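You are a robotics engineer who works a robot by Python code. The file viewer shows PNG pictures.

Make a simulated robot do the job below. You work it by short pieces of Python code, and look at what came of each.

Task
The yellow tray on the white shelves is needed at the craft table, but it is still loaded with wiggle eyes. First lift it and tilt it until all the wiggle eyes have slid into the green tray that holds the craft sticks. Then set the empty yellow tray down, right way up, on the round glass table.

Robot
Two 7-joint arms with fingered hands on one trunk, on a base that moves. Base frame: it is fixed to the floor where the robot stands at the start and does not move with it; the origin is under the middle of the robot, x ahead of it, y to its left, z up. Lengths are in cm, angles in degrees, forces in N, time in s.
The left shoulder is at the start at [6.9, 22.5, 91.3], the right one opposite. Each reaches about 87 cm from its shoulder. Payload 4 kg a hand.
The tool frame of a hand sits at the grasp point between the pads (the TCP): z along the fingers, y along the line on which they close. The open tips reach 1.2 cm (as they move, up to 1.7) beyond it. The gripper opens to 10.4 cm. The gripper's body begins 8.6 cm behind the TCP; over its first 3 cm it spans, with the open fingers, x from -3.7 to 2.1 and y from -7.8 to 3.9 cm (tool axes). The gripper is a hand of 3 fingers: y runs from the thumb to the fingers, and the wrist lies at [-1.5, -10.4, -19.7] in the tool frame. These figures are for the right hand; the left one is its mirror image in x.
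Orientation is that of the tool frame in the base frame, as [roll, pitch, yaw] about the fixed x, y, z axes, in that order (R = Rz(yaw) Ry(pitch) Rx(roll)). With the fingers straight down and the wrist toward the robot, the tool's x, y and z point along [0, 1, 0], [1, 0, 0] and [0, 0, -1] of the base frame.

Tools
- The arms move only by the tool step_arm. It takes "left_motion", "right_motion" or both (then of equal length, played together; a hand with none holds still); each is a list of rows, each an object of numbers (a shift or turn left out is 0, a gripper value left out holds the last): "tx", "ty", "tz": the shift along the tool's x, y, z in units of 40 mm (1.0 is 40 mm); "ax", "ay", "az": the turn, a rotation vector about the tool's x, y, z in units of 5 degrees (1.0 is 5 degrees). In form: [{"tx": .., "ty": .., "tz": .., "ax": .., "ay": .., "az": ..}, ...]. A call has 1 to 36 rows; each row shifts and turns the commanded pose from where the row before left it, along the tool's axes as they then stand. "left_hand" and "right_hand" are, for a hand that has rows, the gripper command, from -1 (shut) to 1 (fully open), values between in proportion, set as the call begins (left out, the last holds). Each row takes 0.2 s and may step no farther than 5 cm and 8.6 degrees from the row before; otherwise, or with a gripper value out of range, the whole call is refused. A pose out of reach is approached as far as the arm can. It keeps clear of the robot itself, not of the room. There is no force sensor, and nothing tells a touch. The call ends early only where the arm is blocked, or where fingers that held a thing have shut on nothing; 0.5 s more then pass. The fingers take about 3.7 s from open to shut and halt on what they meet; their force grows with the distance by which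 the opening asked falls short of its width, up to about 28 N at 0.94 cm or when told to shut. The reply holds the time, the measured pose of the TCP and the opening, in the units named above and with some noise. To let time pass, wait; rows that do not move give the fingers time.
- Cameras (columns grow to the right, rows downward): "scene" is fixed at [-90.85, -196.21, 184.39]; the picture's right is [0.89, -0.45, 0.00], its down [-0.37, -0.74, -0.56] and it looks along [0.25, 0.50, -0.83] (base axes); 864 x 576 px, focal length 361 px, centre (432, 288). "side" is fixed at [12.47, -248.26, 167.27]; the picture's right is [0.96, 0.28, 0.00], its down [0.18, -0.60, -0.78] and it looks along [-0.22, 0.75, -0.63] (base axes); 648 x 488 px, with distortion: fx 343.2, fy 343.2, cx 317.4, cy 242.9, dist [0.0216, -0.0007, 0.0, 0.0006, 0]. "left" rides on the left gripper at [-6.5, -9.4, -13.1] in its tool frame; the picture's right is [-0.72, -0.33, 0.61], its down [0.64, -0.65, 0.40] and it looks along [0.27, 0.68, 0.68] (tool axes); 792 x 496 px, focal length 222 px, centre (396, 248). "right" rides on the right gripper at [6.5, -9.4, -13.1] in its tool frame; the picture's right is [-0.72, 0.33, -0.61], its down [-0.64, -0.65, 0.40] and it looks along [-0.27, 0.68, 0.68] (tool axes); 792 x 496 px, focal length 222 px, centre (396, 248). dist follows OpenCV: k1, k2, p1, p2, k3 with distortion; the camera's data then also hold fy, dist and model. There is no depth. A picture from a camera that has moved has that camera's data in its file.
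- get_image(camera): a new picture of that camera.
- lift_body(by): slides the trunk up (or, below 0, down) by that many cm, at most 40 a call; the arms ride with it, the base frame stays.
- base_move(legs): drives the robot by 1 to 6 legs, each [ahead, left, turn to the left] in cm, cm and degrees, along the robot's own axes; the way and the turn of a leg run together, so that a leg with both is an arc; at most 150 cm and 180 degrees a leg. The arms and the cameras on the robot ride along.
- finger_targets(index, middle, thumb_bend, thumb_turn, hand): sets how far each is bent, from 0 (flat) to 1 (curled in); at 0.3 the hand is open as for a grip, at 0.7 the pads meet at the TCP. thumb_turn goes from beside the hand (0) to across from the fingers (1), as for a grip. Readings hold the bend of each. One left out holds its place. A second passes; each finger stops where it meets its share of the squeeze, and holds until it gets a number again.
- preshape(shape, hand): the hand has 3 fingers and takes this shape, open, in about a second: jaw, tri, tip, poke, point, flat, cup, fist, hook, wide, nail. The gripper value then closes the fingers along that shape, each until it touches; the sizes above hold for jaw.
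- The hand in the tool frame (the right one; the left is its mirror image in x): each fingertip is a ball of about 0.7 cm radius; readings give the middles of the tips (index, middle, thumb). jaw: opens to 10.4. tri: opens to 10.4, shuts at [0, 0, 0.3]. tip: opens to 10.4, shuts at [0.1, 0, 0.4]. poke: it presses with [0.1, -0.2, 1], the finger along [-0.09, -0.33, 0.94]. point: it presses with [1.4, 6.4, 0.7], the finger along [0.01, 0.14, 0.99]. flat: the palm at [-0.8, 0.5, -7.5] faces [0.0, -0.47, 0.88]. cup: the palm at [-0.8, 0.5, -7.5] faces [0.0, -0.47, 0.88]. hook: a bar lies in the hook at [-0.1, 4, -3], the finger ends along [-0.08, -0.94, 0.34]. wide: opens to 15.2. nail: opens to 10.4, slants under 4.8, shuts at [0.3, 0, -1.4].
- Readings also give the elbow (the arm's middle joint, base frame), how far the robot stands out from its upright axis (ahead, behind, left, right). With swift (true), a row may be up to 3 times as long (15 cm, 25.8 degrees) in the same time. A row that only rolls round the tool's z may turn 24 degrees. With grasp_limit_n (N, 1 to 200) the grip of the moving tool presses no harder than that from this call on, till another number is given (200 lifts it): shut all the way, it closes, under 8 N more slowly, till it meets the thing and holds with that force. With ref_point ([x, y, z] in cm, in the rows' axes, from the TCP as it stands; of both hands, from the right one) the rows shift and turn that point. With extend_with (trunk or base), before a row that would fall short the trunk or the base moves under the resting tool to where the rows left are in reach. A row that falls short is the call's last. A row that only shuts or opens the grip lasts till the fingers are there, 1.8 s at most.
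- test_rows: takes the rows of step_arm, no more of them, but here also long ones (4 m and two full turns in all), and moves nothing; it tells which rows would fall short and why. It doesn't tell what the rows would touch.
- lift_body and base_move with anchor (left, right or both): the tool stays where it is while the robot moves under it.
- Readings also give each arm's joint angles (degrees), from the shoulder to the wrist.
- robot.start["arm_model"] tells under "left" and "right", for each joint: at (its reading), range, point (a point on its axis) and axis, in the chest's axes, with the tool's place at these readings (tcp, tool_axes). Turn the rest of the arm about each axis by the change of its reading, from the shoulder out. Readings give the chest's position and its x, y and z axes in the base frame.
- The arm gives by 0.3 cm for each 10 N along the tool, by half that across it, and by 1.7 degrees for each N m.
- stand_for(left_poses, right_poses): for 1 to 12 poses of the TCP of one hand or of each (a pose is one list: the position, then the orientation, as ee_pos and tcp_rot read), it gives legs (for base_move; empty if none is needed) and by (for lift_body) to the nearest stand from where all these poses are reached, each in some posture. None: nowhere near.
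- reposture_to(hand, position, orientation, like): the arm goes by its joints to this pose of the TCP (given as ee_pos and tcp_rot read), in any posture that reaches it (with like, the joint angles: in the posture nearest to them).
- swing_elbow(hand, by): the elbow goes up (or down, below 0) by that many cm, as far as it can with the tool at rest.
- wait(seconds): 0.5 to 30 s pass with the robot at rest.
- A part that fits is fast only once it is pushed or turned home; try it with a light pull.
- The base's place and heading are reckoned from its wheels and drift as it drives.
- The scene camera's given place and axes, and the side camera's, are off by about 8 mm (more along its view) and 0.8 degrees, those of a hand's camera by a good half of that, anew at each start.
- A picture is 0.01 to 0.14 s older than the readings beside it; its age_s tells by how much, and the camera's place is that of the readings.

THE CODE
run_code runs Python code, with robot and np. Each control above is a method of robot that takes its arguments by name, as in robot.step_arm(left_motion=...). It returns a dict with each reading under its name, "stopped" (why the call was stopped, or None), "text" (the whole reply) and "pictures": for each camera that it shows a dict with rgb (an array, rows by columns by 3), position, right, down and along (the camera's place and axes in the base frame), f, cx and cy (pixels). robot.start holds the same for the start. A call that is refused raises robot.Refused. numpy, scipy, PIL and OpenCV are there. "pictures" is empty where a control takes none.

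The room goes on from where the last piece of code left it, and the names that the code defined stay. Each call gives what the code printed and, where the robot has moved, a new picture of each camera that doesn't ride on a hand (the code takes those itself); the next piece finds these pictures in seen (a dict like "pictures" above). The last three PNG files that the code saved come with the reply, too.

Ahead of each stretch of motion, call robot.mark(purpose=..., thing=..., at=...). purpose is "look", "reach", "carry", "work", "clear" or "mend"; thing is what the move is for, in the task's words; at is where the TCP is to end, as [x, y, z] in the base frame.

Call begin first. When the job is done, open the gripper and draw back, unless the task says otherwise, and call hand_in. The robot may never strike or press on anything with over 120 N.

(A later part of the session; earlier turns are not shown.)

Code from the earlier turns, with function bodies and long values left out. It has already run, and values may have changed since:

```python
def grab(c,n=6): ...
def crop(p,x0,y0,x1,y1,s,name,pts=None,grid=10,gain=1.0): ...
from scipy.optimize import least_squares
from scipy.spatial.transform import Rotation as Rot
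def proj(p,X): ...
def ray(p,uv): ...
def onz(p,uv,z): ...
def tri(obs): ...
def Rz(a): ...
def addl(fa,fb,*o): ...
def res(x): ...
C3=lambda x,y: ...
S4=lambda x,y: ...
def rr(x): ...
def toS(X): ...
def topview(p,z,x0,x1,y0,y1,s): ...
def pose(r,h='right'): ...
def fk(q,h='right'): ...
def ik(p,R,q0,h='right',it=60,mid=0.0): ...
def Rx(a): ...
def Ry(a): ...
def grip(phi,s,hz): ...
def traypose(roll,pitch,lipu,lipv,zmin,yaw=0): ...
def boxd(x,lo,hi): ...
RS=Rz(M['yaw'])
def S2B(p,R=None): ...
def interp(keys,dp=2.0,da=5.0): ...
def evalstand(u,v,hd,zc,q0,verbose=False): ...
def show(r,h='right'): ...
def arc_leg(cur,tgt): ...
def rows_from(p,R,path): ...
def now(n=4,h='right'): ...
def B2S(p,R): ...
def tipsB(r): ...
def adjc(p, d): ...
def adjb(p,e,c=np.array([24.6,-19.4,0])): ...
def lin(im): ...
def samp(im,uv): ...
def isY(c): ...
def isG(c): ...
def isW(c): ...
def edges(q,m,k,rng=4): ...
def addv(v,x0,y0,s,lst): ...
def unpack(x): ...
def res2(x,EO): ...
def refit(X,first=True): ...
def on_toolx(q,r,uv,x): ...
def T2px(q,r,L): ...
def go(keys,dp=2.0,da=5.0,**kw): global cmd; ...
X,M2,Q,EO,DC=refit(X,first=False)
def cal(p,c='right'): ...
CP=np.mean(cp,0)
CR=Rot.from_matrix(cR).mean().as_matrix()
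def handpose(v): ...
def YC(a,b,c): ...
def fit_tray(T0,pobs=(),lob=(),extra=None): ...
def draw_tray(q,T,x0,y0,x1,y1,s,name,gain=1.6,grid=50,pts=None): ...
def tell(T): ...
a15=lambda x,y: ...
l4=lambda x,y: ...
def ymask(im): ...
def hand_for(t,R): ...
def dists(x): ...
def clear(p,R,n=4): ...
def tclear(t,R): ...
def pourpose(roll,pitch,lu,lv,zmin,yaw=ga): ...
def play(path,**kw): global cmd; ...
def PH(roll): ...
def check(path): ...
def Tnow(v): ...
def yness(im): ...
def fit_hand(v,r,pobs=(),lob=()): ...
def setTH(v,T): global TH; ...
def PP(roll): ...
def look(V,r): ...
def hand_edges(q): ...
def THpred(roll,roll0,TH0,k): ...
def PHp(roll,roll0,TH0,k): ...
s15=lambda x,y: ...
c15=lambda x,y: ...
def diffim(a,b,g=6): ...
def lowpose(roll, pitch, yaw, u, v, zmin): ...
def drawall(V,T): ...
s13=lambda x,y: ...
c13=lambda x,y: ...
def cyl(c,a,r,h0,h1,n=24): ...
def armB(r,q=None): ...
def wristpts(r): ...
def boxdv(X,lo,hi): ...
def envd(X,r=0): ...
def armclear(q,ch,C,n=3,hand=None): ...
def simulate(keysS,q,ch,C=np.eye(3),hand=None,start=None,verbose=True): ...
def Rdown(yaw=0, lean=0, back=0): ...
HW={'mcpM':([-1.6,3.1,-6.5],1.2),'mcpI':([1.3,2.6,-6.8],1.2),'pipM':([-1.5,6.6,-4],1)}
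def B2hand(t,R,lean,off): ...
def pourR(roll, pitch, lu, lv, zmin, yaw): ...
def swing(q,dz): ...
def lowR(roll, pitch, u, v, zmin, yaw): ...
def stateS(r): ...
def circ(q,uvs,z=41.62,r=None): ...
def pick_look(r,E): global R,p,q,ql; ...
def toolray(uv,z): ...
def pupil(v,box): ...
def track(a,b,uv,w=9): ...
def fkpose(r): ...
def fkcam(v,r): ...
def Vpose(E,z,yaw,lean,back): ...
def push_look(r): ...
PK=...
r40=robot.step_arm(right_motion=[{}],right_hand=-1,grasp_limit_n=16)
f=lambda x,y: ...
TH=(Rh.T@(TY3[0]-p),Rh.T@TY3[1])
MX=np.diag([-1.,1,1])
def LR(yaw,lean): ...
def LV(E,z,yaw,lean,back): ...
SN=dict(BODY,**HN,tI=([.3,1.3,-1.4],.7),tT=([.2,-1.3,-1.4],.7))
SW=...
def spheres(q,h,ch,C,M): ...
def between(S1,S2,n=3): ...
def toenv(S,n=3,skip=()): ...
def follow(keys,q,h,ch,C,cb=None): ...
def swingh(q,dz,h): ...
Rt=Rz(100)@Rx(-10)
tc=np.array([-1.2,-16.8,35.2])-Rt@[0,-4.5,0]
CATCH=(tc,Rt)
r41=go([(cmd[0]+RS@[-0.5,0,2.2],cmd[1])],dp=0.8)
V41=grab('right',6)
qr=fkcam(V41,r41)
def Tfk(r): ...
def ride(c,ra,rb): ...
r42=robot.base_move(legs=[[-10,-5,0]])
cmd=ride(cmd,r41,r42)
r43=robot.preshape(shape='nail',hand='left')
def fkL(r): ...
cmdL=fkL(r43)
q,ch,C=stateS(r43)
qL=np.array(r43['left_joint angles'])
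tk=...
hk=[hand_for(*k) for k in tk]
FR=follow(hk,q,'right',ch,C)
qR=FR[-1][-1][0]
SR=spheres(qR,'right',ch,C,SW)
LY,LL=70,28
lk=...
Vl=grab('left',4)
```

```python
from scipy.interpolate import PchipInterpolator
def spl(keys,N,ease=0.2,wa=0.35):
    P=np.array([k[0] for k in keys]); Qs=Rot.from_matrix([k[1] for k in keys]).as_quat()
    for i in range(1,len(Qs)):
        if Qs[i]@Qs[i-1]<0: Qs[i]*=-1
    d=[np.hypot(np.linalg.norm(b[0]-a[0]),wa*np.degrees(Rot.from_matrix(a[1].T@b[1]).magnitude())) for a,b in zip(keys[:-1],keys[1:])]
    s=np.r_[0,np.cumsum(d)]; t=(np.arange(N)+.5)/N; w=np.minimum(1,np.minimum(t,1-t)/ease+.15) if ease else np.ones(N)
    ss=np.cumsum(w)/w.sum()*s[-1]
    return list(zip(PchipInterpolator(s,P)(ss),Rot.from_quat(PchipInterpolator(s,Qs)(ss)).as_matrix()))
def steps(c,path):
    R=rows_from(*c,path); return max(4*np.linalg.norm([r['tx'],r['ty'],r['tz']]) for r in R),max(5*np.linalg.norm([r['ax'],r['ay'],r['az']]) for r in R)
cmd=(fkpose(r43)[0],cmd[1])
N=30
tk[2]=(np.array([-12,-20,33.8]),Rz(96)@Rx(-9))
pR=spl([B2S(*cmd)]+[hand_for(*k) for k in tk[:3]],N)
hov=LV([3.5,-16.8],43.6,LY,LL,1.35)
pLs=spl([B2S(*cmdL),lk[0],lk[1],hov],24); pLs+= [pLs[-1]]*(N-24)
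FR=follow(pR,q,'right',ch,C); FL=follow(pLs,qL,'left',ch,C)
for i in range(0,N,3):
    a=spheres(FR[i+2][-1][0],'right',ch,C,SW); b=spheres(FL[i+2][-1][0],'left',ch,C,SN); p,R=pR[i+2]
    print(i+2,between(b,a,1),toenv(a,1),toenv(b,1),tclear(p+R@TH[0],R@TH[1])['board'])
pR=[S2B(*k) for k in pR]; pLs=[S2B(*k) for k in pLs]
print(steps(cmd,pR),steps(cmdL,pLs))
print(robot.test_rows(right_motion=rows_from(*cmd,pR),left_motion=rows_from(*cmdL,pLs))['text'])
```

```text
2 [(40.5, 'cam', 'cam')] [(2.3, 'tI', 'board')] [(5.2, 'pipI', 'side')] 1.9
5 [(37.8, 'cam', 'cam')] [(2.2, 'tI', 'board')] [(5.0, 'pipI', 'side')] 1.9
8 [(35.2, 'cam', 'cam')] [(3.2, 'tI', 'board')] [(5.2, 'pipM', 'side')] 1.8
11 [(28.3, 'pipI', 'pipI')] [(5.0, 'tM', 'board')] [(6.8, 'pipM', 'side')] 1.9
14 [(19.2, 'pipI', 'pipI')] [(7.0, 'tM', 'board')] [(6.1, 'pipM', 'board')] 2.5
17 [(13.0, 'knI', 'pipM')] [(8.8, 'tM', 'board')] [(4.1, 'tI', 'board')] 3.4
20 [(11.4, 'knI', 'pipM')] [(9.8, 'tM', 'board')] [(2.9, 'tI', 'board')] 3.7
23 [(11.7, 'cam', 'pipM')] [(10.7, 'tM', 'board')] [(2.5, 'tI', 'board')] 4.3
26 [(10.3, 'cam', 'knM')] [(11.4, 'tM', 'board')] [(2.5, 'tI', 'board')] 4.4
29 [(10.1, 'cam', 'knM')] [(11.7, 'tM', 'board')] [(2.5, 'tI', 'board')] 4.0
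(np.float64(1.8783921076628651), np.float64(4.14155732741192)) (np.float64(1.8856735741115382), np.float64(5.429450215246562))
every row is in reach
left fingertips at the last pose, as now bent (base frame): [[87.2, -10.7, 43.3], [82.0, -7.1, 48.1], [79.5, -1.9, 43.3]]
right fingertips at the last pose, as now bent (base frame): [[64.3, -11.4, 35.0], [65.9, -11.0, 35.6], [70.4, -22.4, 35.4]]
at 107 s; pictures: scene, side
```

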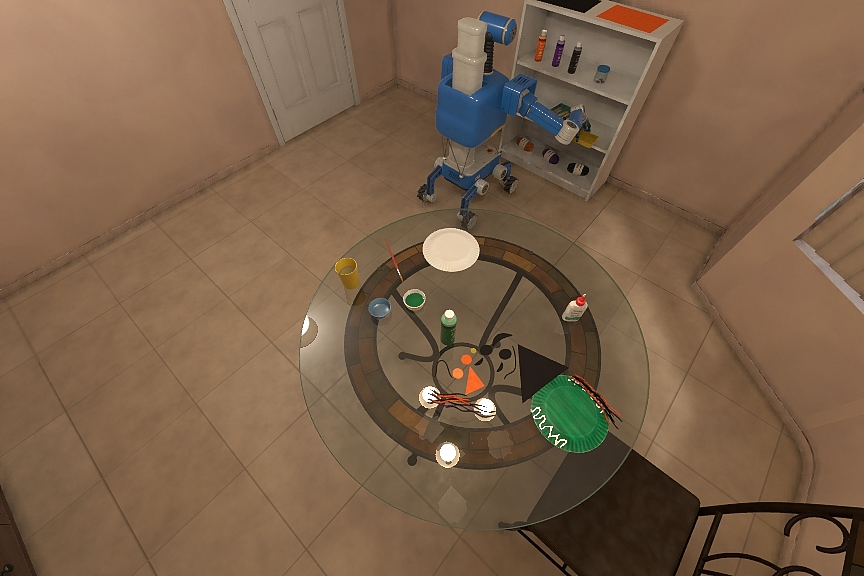

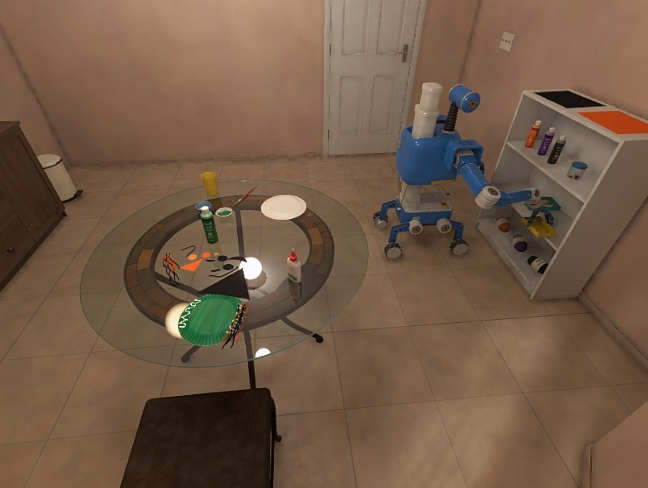

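```python
def both(pR,pL,**kw):
    global cmd,cmdL
    a={}
    if pR: a['right_motion']=rows_from(*cmd,pR)
    if pL: a['left_motion']=rows_from(*cmdL,pL)
    r=robot.step_arm(**a,**kw); print('t',r['time_s'],'stopped',r['stopped'])
    if pR: cmd=pR[-1]
    if pL: cmdL=pL[-1]
    for h,c,(p,R) in (('right',cmd,fkpose(r)),('left',cmdL,fkL(r))):
        print(h,toS(p),'err',RS.T@(p-c[0]),np.degrees(Rot.from_matrix(R@c[1].T).as_rotvec()),'gap',r[h+'_finger_gap'],r[h+'_fingertips'],r[h+'_joint angles'])
    q,ch,C=stateS(r); a=spheres(q,'right',ch,C,SW); b=spheres(r['left_joint angles'],'left',ch,C,SN)
    print(between(b,a,2),toenv(a,2),[x for x in toenv(b,30) if x[2]!='board'][:2])
    return r
r44=both(pR,pLs,left_hand=-0.76)
V={c:grab(c,8) for c in ['left','right']}
draw_tray(fkcam(V['right'],r44),Tfk(r44),0,0,792,496,1.6,'r0.png',gain=1.6)
crop(V['left'],0,0,792,496,1.6,'l.png',gain=1.6,grid=50)
crop(V['left'],340,220,510,380,6,'l1.png',gain=1.8);
```

```text
t 115.8 stopped None
right [-12.79 -19.79  35.56] err [-0.42 -0.15  0.36] [0.18 0.34 0.41] gap 10.84 [[0.62, 5.99, 0.19], [-1.08, 5.52, 0.44], [0.07, -6.49, -0.09]] [19.9, 58.0, -57.3, 125.3, 47.6, -37.9, -40.9]
left [  5.61 -16.08  43.65] err [-0.08  0.03  0.05] [ 0.13  0.03 -0.04] gap 1.16 [[-0.24, 1.39, -1.29], [0.95, -0.44, -4.7], [-0.33, -1.35, -1.54]] [32.9, 13.2, -38.7, 98.9, 20.8, -68.9, -24.9]
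[(10.0, 'cam', 'knM'), (10.2, 'cam', 'palm')] [(12.0, 'tT', 'board'), (12.1, 'tM', 'board')] [(3.6, 'wrist', 'side'), (3.9, 'fore', 'side')]
at 116 s; pictures: scene, side, r0.png, l.png, l1.png
```

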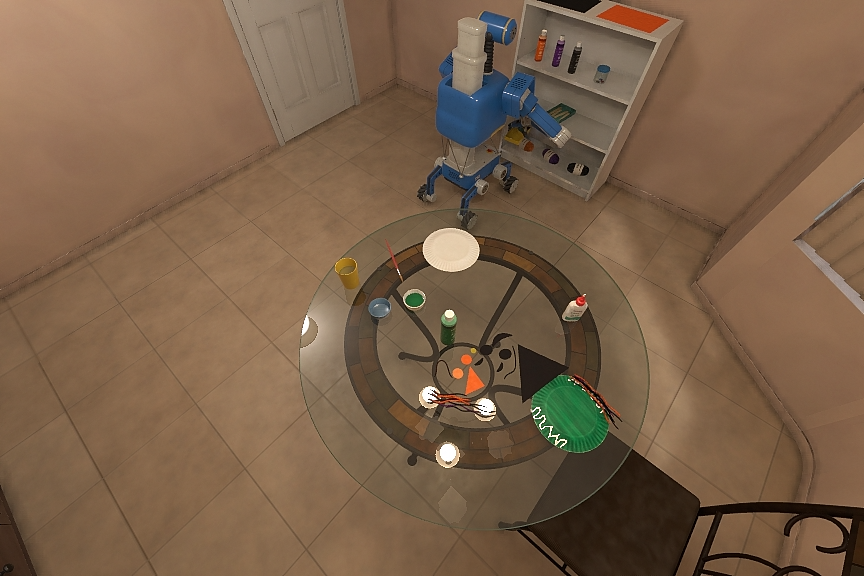

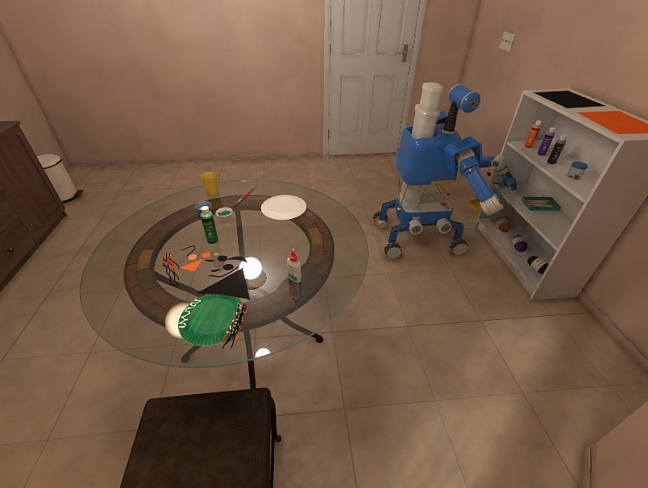

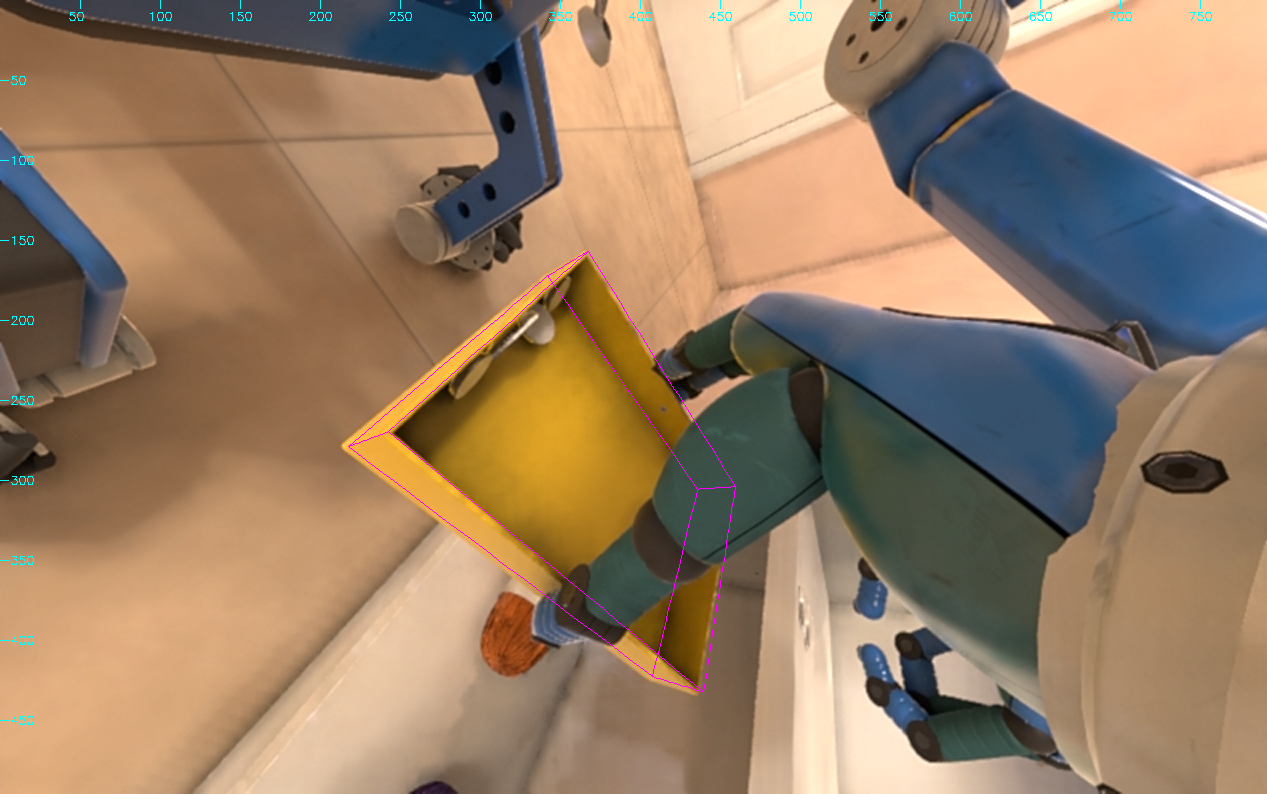

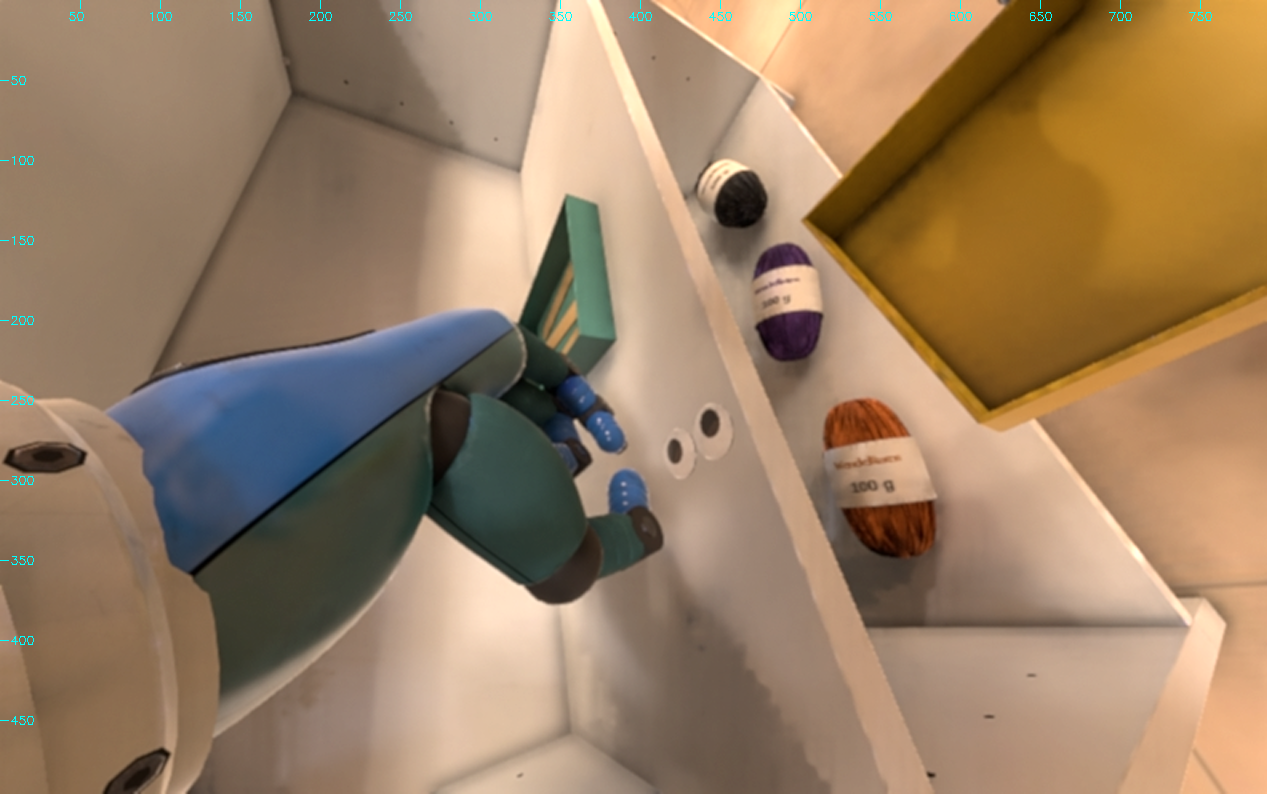

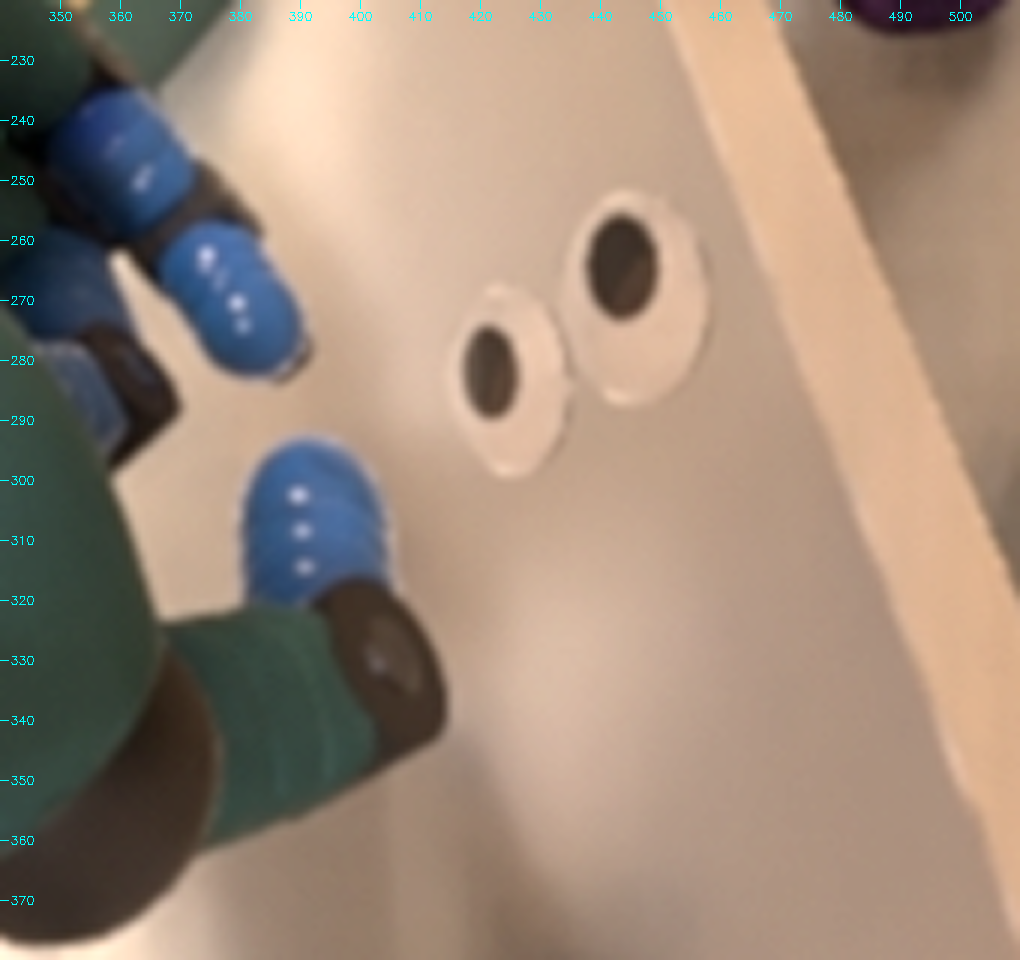

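```python
def fkcamL(v,r):
    p,R=fkL(r); q=dict(v); q['position']=p+R@MX@CP; A=R@MX@CR@MX; q['right'],q['down'],q['along']=A[:,0],A[:,1],A[:,2]; return cal(q,'left')
ql=fkcamL(V['left'],r44); qr=fkcam(V['right'],r44); print(ql['position']-V['left']['position'],ql['along']-V['left']['along'],DC)
p,R=fkL(r44); tips=p+np.array(r44['left_fingertips'])@R.T; print([toS(t) for t in tips])
crop(ql,340,220,510,380,6,'l1.png',gain=1.8,pts=proj(ql,tips))
crop(qr,450,330,620,496,6,'r1.png',gain=1.6,pts=proj(qr,tips))
crop(qr,330,0,420,70,8,'r2.png',gain=1.6)
f=lambda L:[(340+x/6,220+y/6) for x,y in L]
for z in (41.3,41.7):
    circ(ql,f([(625,189),(580,215),(558,290),(575,368),(628,406),(685,370),(710,295),(685,222)]),z)
    circ(ql,f([(500,283),(462,310),(448,375),(465,445),(512,479),(555,445),(570,380),(545,308)]),z)
    print([toS(onz(ql,uv,z-.15)) for uv in f([(660,0),(800,360),(960,780)])])
```

```text
[-0.07  0.23  0.43] [-0.  0. -0.] {'scene': array([ 0.07, -0.18,  0.39, -0.13, -0.04,  0.31]), 'side': array([ 0.19, -0.02, -0.34,  0.02,  0.03,  0.11]), 'left': array([-0.25,  0.17, -0.12,  0.03,  0.36,  0.01]), 'right': array([ 0.24,  0.2 ,  0.32,  0.54, -0.43, -0.09])}
[array([  5.32, -17.67,  44.67]), array([  4.17, -16.14,  48.25]), array([  4.2 , -15.16,  44.86])]
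circle [  2.96 -16.52   1.36] [-0.03  0.01 -0.    0.02 -0.01 -0.04  0.06 -0.01  0.  ]
circle [  5.78 -16.52   1.39] [-0.04  0.02  0.02  0.   -0.03 -0.01  0.06 -0.02  0.  ]
[array([  0.98, -19.62,  41.15]), array([  0.9 , -14.84,  41.15]), array([  0.87, -10.67,  41.15])]
circle [  2.54 -16.33   1.31] [-0.03  0.01 -0.    0.02 -0.01 -0.04  0.06 -0.01  0.  ]
circle [  5.26 -16.33   1.34] [-0.04  0.02  0.02  0.   -0.03 -0.01  0.06 -0.02  0.  ]
[array([  0.64, -19.32,  41.55]), array([  0.56, -14.71,  41.55]), array([  0.53, -10.69,  41.55])]
at 116 s; pictures: l1.png, r1.png, r2.png
```

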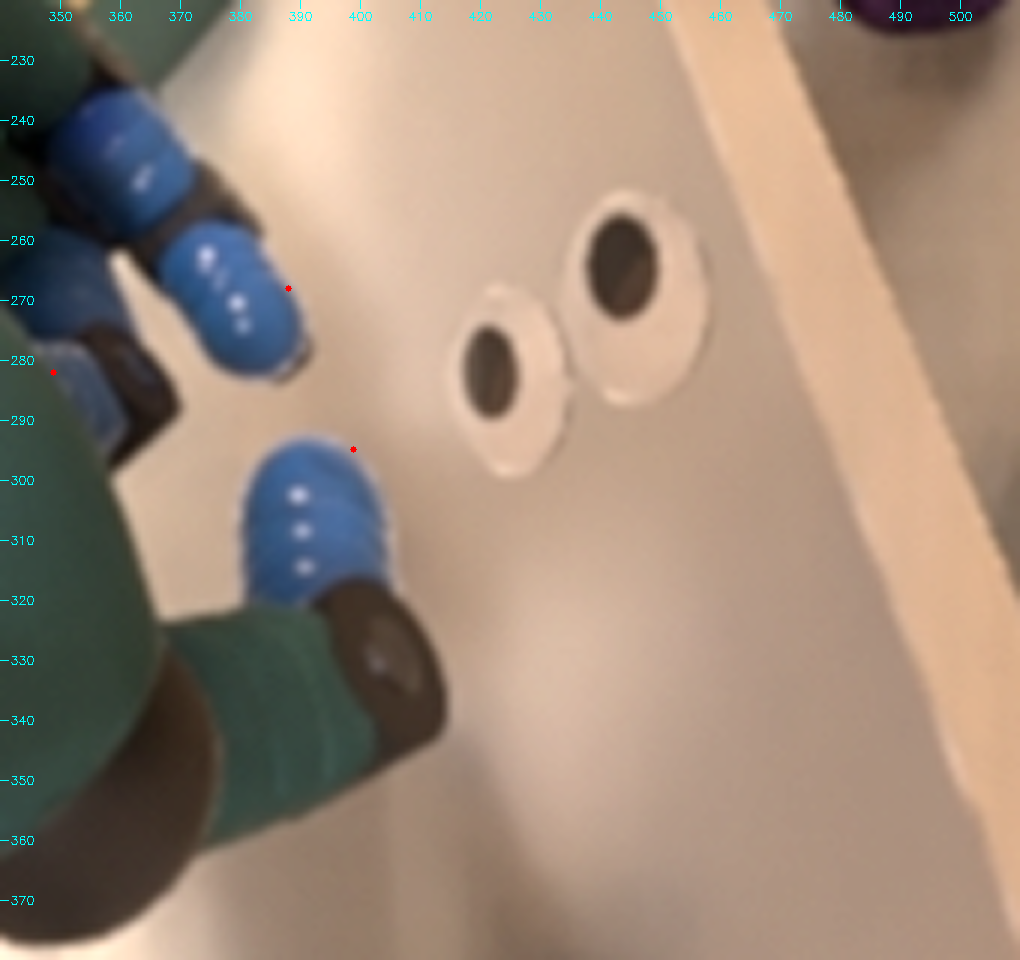

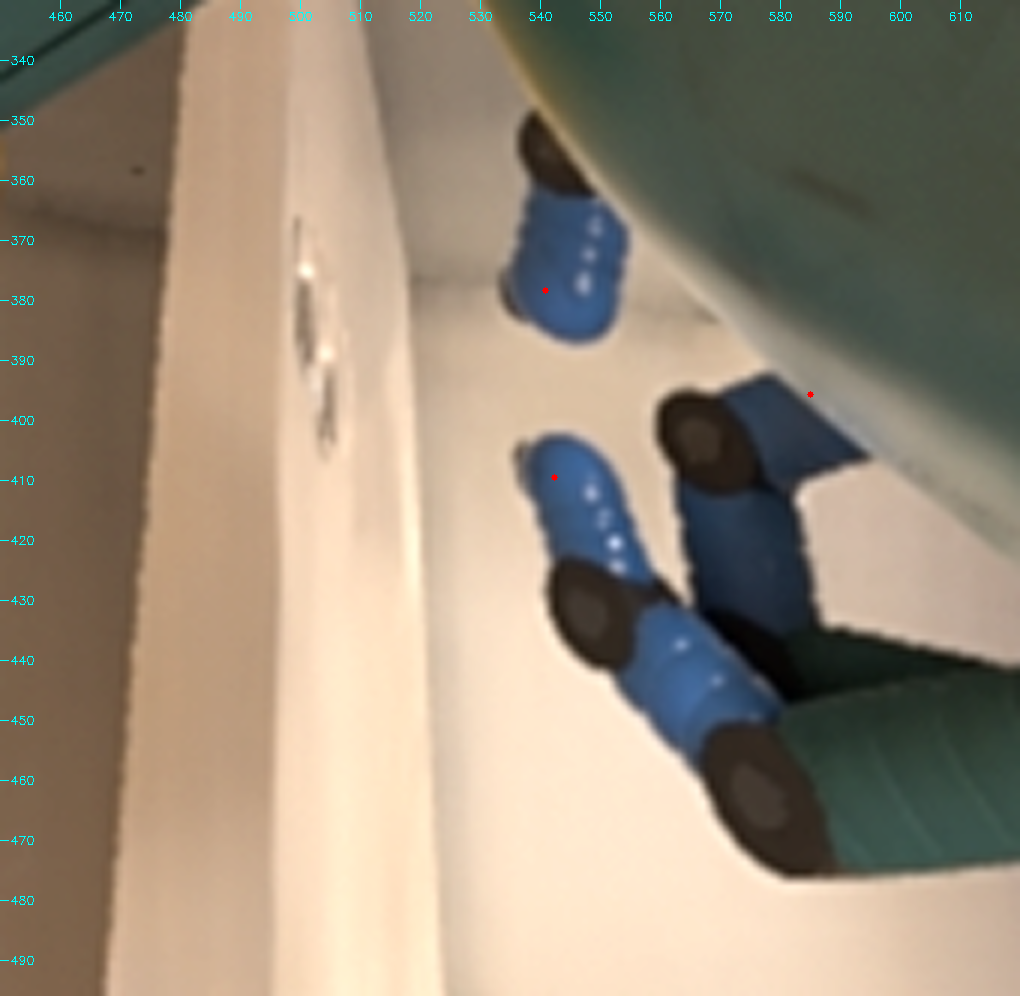

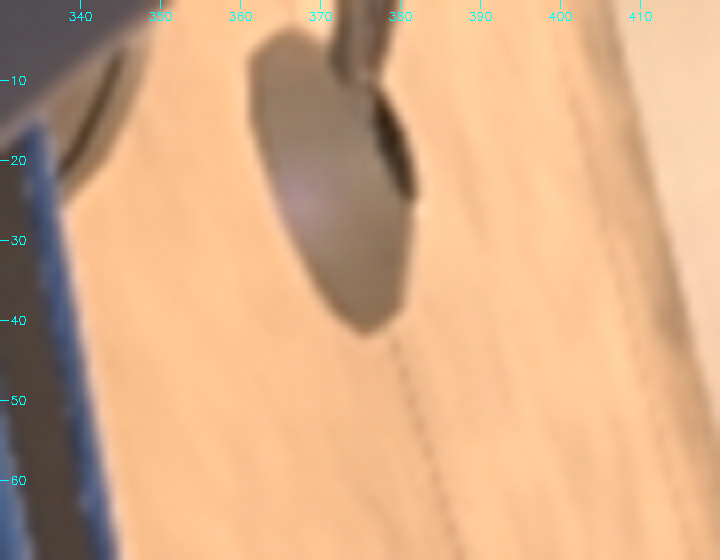

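```python
obsL=np.array([[381.5,275],[391.5,303.5]]); obsR=np.array([[544.7,410],[545,377]]); T2=tips[[0,2]]
def shiftcam(q,X,uv):
    s=least_squares(lambda d:np.r_[(proj(dict(q,position=q['position']+d),X)-uv).ravel(),d*2],np.zeros(3)); print('shift',RS.T@s.x,s.fun[:-3]); return dict(q,position=q['position']+s.x),s.x
ql2,dL=shiftcam(ql,T2,obsL); qr2,dR=shiftcam(qr,T2,obsR); dLt=R.T@dL
for a,b in [((443.7,264.5),(500.7,384)),((421.8,282),(504.3,397.5))]:
    X,e=tri([(ql2,np.array(a)),(qr2,np.array(b))]); print('pupil',toS(X),e)
# the edge, from two planes
def plane(q,a,b):
    o,d1=ray(q,a); _,d2=ray(q,b); n=np.cross(d1,d2); n/=np.linalg.norm(n); return RS.T@n,toS(o)
for (la,lb),(ra,rb) in [(f([(660,0),(960,780)]),((498,332),(495.5,490))),(f([(760,0),(1018,600)]),((481,332),(467.5,494)))]:
    n1,o1=plane(ql2,la,lb); n2,o2=plane(qr2,ra,rb); print('edge',np.linalg.solve([n1,n2,[0,1,0]],[n1@o1,n2@o2,-16.8]))
for z in (41.3,41.6):
    circ(ql2,f([(625,189),(580,215),(558,290),(575,368),(628,406),(685,370),(710,295),(685,222)]),z)
    circ(ql2,f([(500,283),(462,310),(448,375),(465,445),(512,479),(555,445),(570,380),(545,308)]),z)
T=Tfk(r44); print(proj(ql2,T[0]+np.array([YC(-1,-1,1),YC(1,-1,1)])@T[1].T),np.array([[802,220],[984,424]])/1.6)
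```

```text
shift [-0.32 -0.45 -0.49] [-0.03  0.16  0.16 -0.28]
shift [ 0.2   0.01 -0.27] [ 0.93 -0.7  -1.06  0.82]
pupil [  2.56 -17.36  40.9 ] [-1.11 -0.44 -0.9  -0.98]
pupil [  5.67 -17.19  40.91] [-0.71 -0.29 -0.56 -0.54]
edge [  0.37 -16.8   40.96]
edge [  0.37 -16.8   39.16]
circle [  2.12 -16.73   1.3 ] [-0.03  0.01 -0.    0.02 -0.01 -0.04  0.06 -0.01  0.  ]
circle [  4.82 -16.74   1.33] [-0.04  0.02  0.02  0.   -0.03 -0.01  0.06 -0.02  0.  ]
circle [  1.81 -16.59   1.26] [-0.03  0.01 -0.    0.02 -0.01 -0.04  0.06 -0.01  0.  ]
circle [  4.43 -16.59   1.29] [-0.04  0.02  0.02  0.   -0.03 -0.01  0.06 -0.02  0.  ]
[[495.77 135.69]
 [607.66 262.78]] [[501.25 137.5 ]
 [615.   265.  ]]
at 116 s; pictures: none, as the robot has not moved
```

```python
offR=toS(fkpose(r44)[0])-toS(cmd[0])
hc=hand_for(*CATCH); hc=(hc[0]-offR+[0.1,0,-0.1],hc[1])
pR=[S2B(*k) for k in spl([B2S(*cmd),hc],10)]
pLs=[S2B(*k) for k in spl([B2S(*cmdL),LV([5.7,-16.8],42.6,LY,LL,1.35),LV([5.9,-16.8],40.72,LY+2,LL,1.35)],10)]
robot.mark(purpose='mend',thing='two spilled wiggle eyes',at=[float(x) for x in pLs[-1][0]])
r45=both(pR,pLs)
def look2(r):
    V={c:grab(c,6) for c in ['left','right']}
    crop(V['right'],380,280,680,496,4,'r1.png',gain=1.6,grid=20)
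    crop(V['left'],300,60,760,420,2.8,'l.png',gain=1.6,grid=50)
    return V
V=look2(r45); crop(V['left'],340,220,510,380,6,'l1.png',gain=1.8); tell(Tfk(r45))
```

```text
t 118.2 stopped None
right [ -5.92 -17.06  35.77] err [-0.46  0.04  0.41] [0.18 0.28 0.52] gap 10.83 [[0.64, 5.99, 0.22], [-1.08, 5.52, 0.44], [-0.02, -6.53, -0.07]] [32.1, 52.0, -61.0, 112.9, 60.8, -36.9, -51.3]
left [  8.06 -16.14  40.73] err [-0.06  0.04  0.01] [0.18 0.25 0.19] gap 1.17 [[-0.24, 1.39, -1.29], [0.95, -0.44, -4.7], [-0.33, -1.35, -1.54]] [34.4, 12.9, -39.0, 90.5, 23.9, -62.1, -29.2]
[(5.6, 'lens', 'knM'), (5.8, 'cam', 'palm')] [(5.2, 'ipT', 'board'), (5.4, 'tT', 'board')] [(1.7, 'fore', 'side'), (2.0, 'wrist', 'side')]
tray centre [ -5.51 -17.37  34.36] rpy [ -9.86  -0.3  100.52]
   (1, 1, 0) [-14.7  -13.46  32.95]
   (1, 1, 1) [-15.16 -13.56  35.66]
   (1, -1, 0) [  1.68 -10.44  35.84]
   (1, -1, 1) [  1.22 -10.54  38.55]
   (-1, 1, 0) [-12.69 -24.31  32.89]
   (-1, 1, 1) [-13.15 -24.41  35.6 ]
   (-1, -1, 0) [  3.69 -21.29  35.78]
   (-1, -1, 1) [  3.23 -21.39  38.49]
at 118 s; pictures: scene, side, r1.png, l.png, l1.png
```

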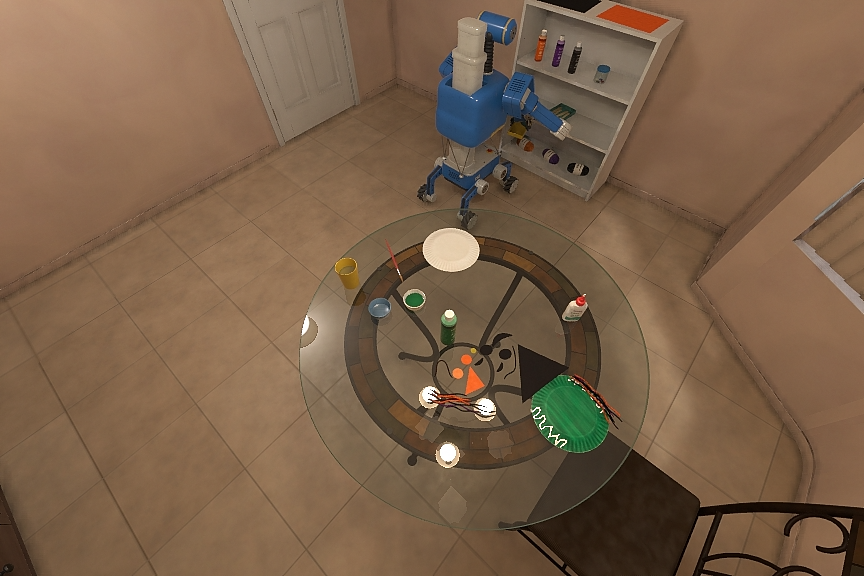

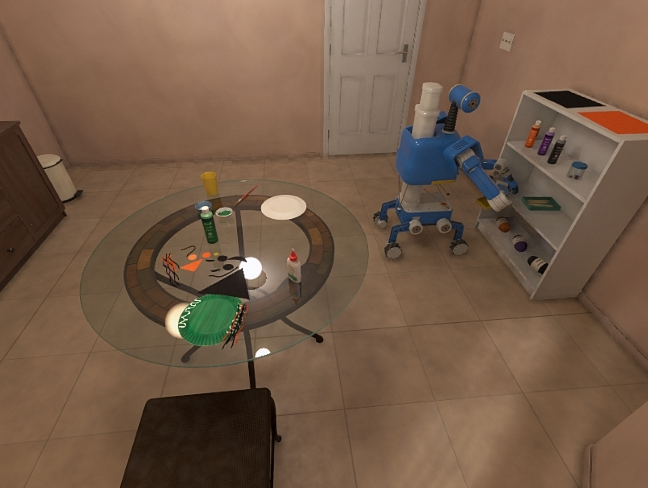

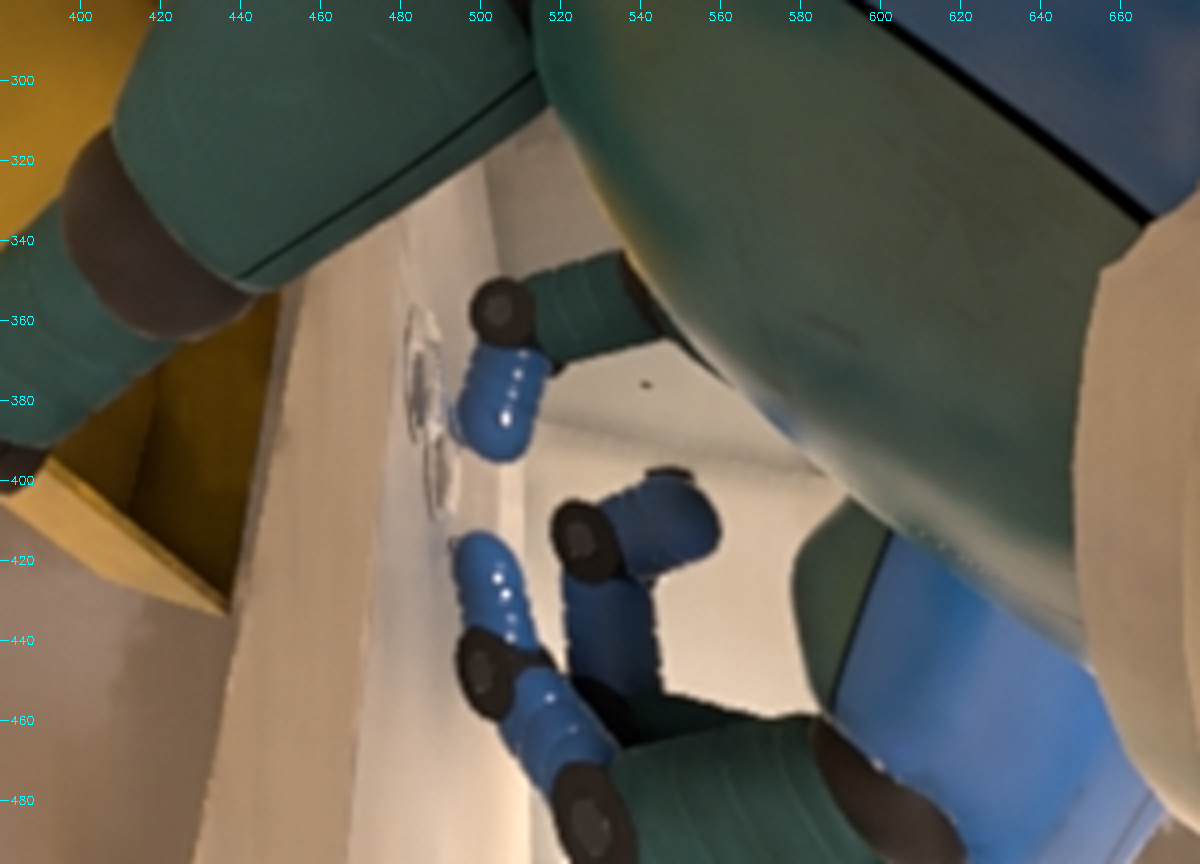

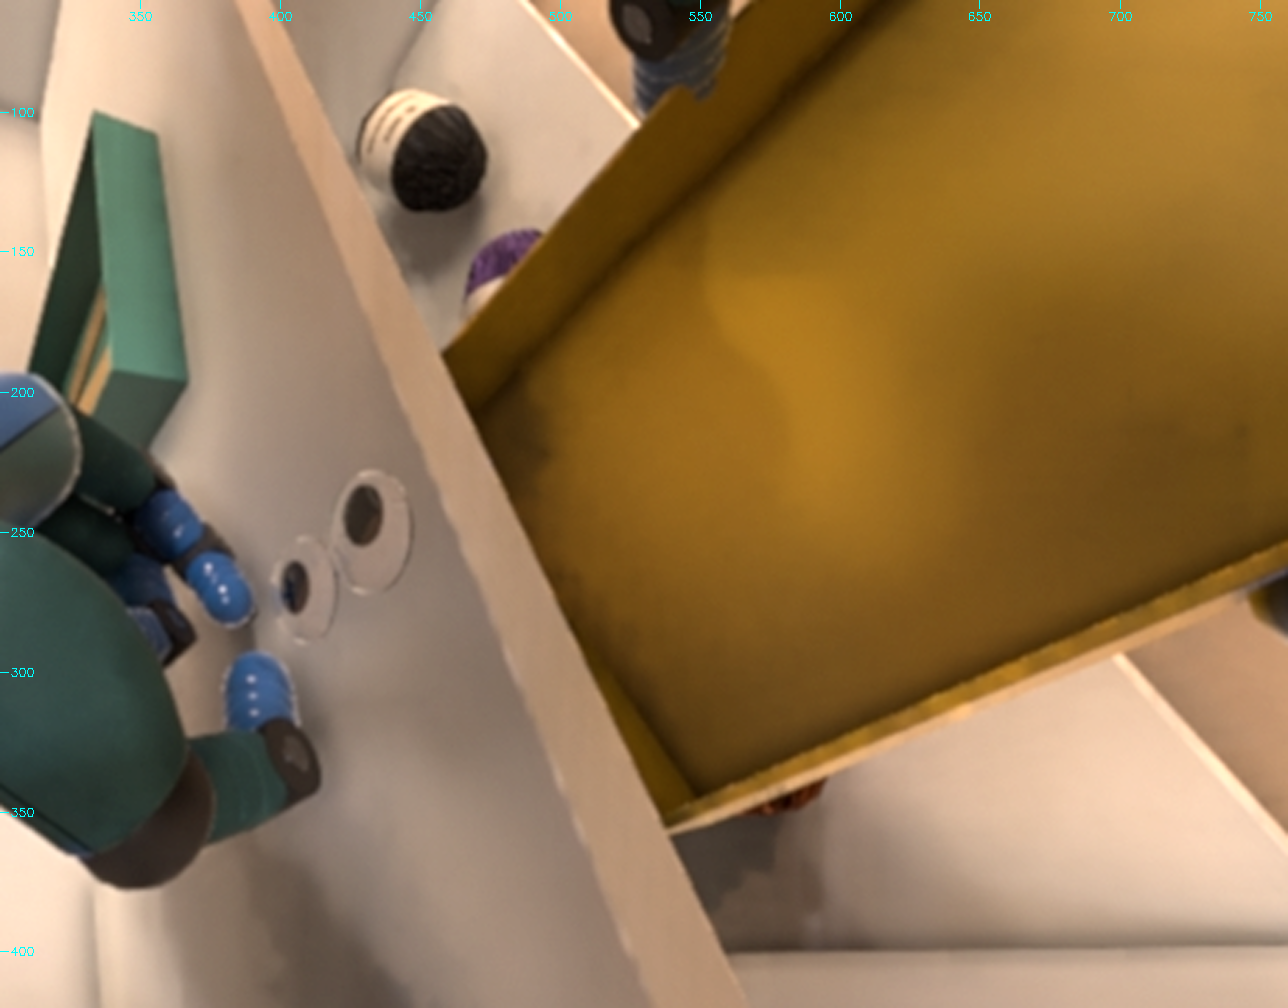

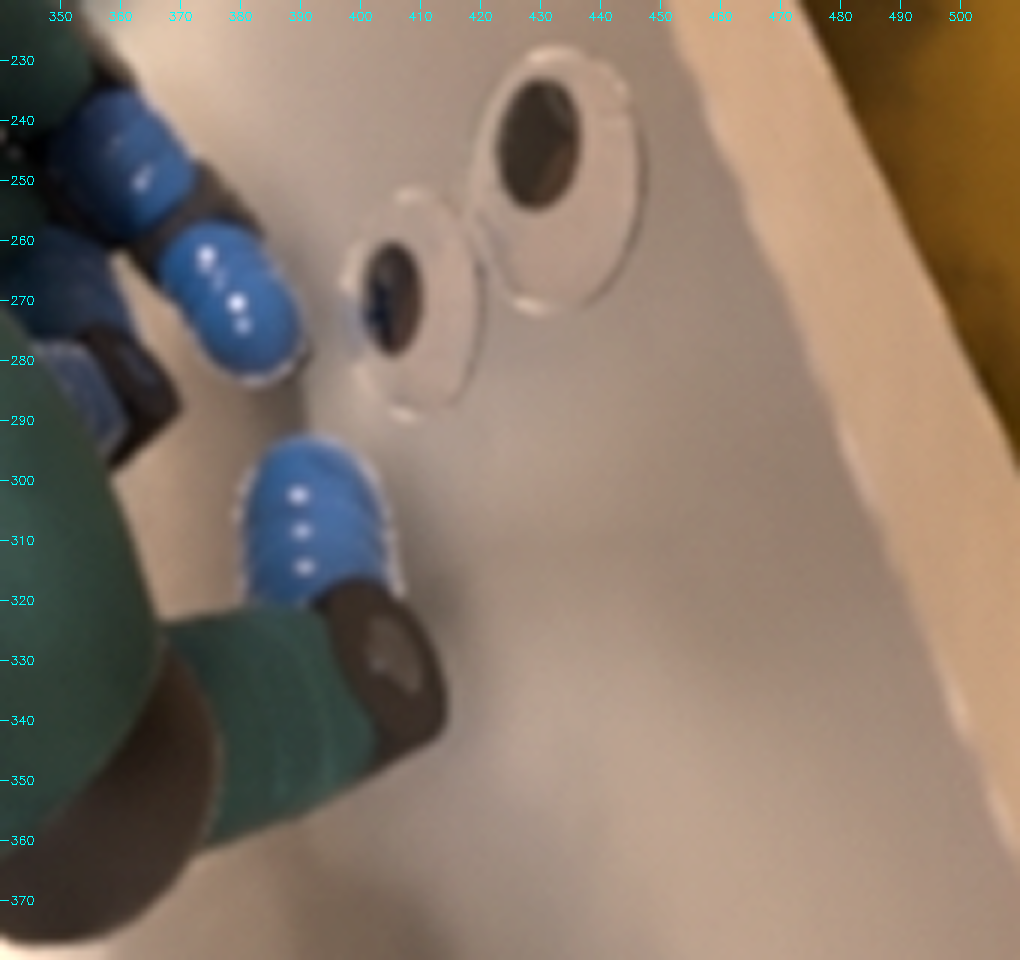

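```python
robot.mark(purpose='mend',thing='two spilled wiggle eyes, back into the yellow tray',at=[float(x) for x in S2B(LV([-0.6,-16.8],40.55,LY+6,LL,1.35)[0])])
pLs=[S2B(*k) for k in interp([B2S(*cmdL),LV([5.4,-16.8],40.55,LY+3,LL,1.35),LV([2.0,-16.8],40.55,LY+8,LL-2,1.35)],0.45,5)]
r46=both(None,pLs)
V=look2(r46)
```

```text
t 120.5 stopped None
right [ -5.89 -17.04  35.78] err [-0.43  0.05  0.42] [0.26 0.16 0.52] gap 10.83 [[0.64, 5.99, 0.22], [-1.08, 5.52, 0.44], [-0.02, -6.53, -0.07]] [32.1, 52.0, -61.0, 112.9, 60.7, -36.8, -51.3]
left [  4.05 -16.45  40.62] err [-0.18 -0.02  0.07] [-0.35  0.06 -0.02] gap 1.29 [[-0.35, 1.32, -1.39], [0.95, -0.44, -4.7], [-0.23, -1.5, -1.48]] [31.4, 15.8, -40.4, 97.2, 29.6, -63.5, -32.6]
[(5.2, 'palm', 'mount'), (5.2, 'palm', 'palm')] [(5.2, 'ipT', 'board'), (5.3, 'tT', 'board')] [(2.4, 'wrist', 'side'), (3.2, 'fore', 'side')]
at 121 s; pictures: scene, side, r1.png, l.png
```

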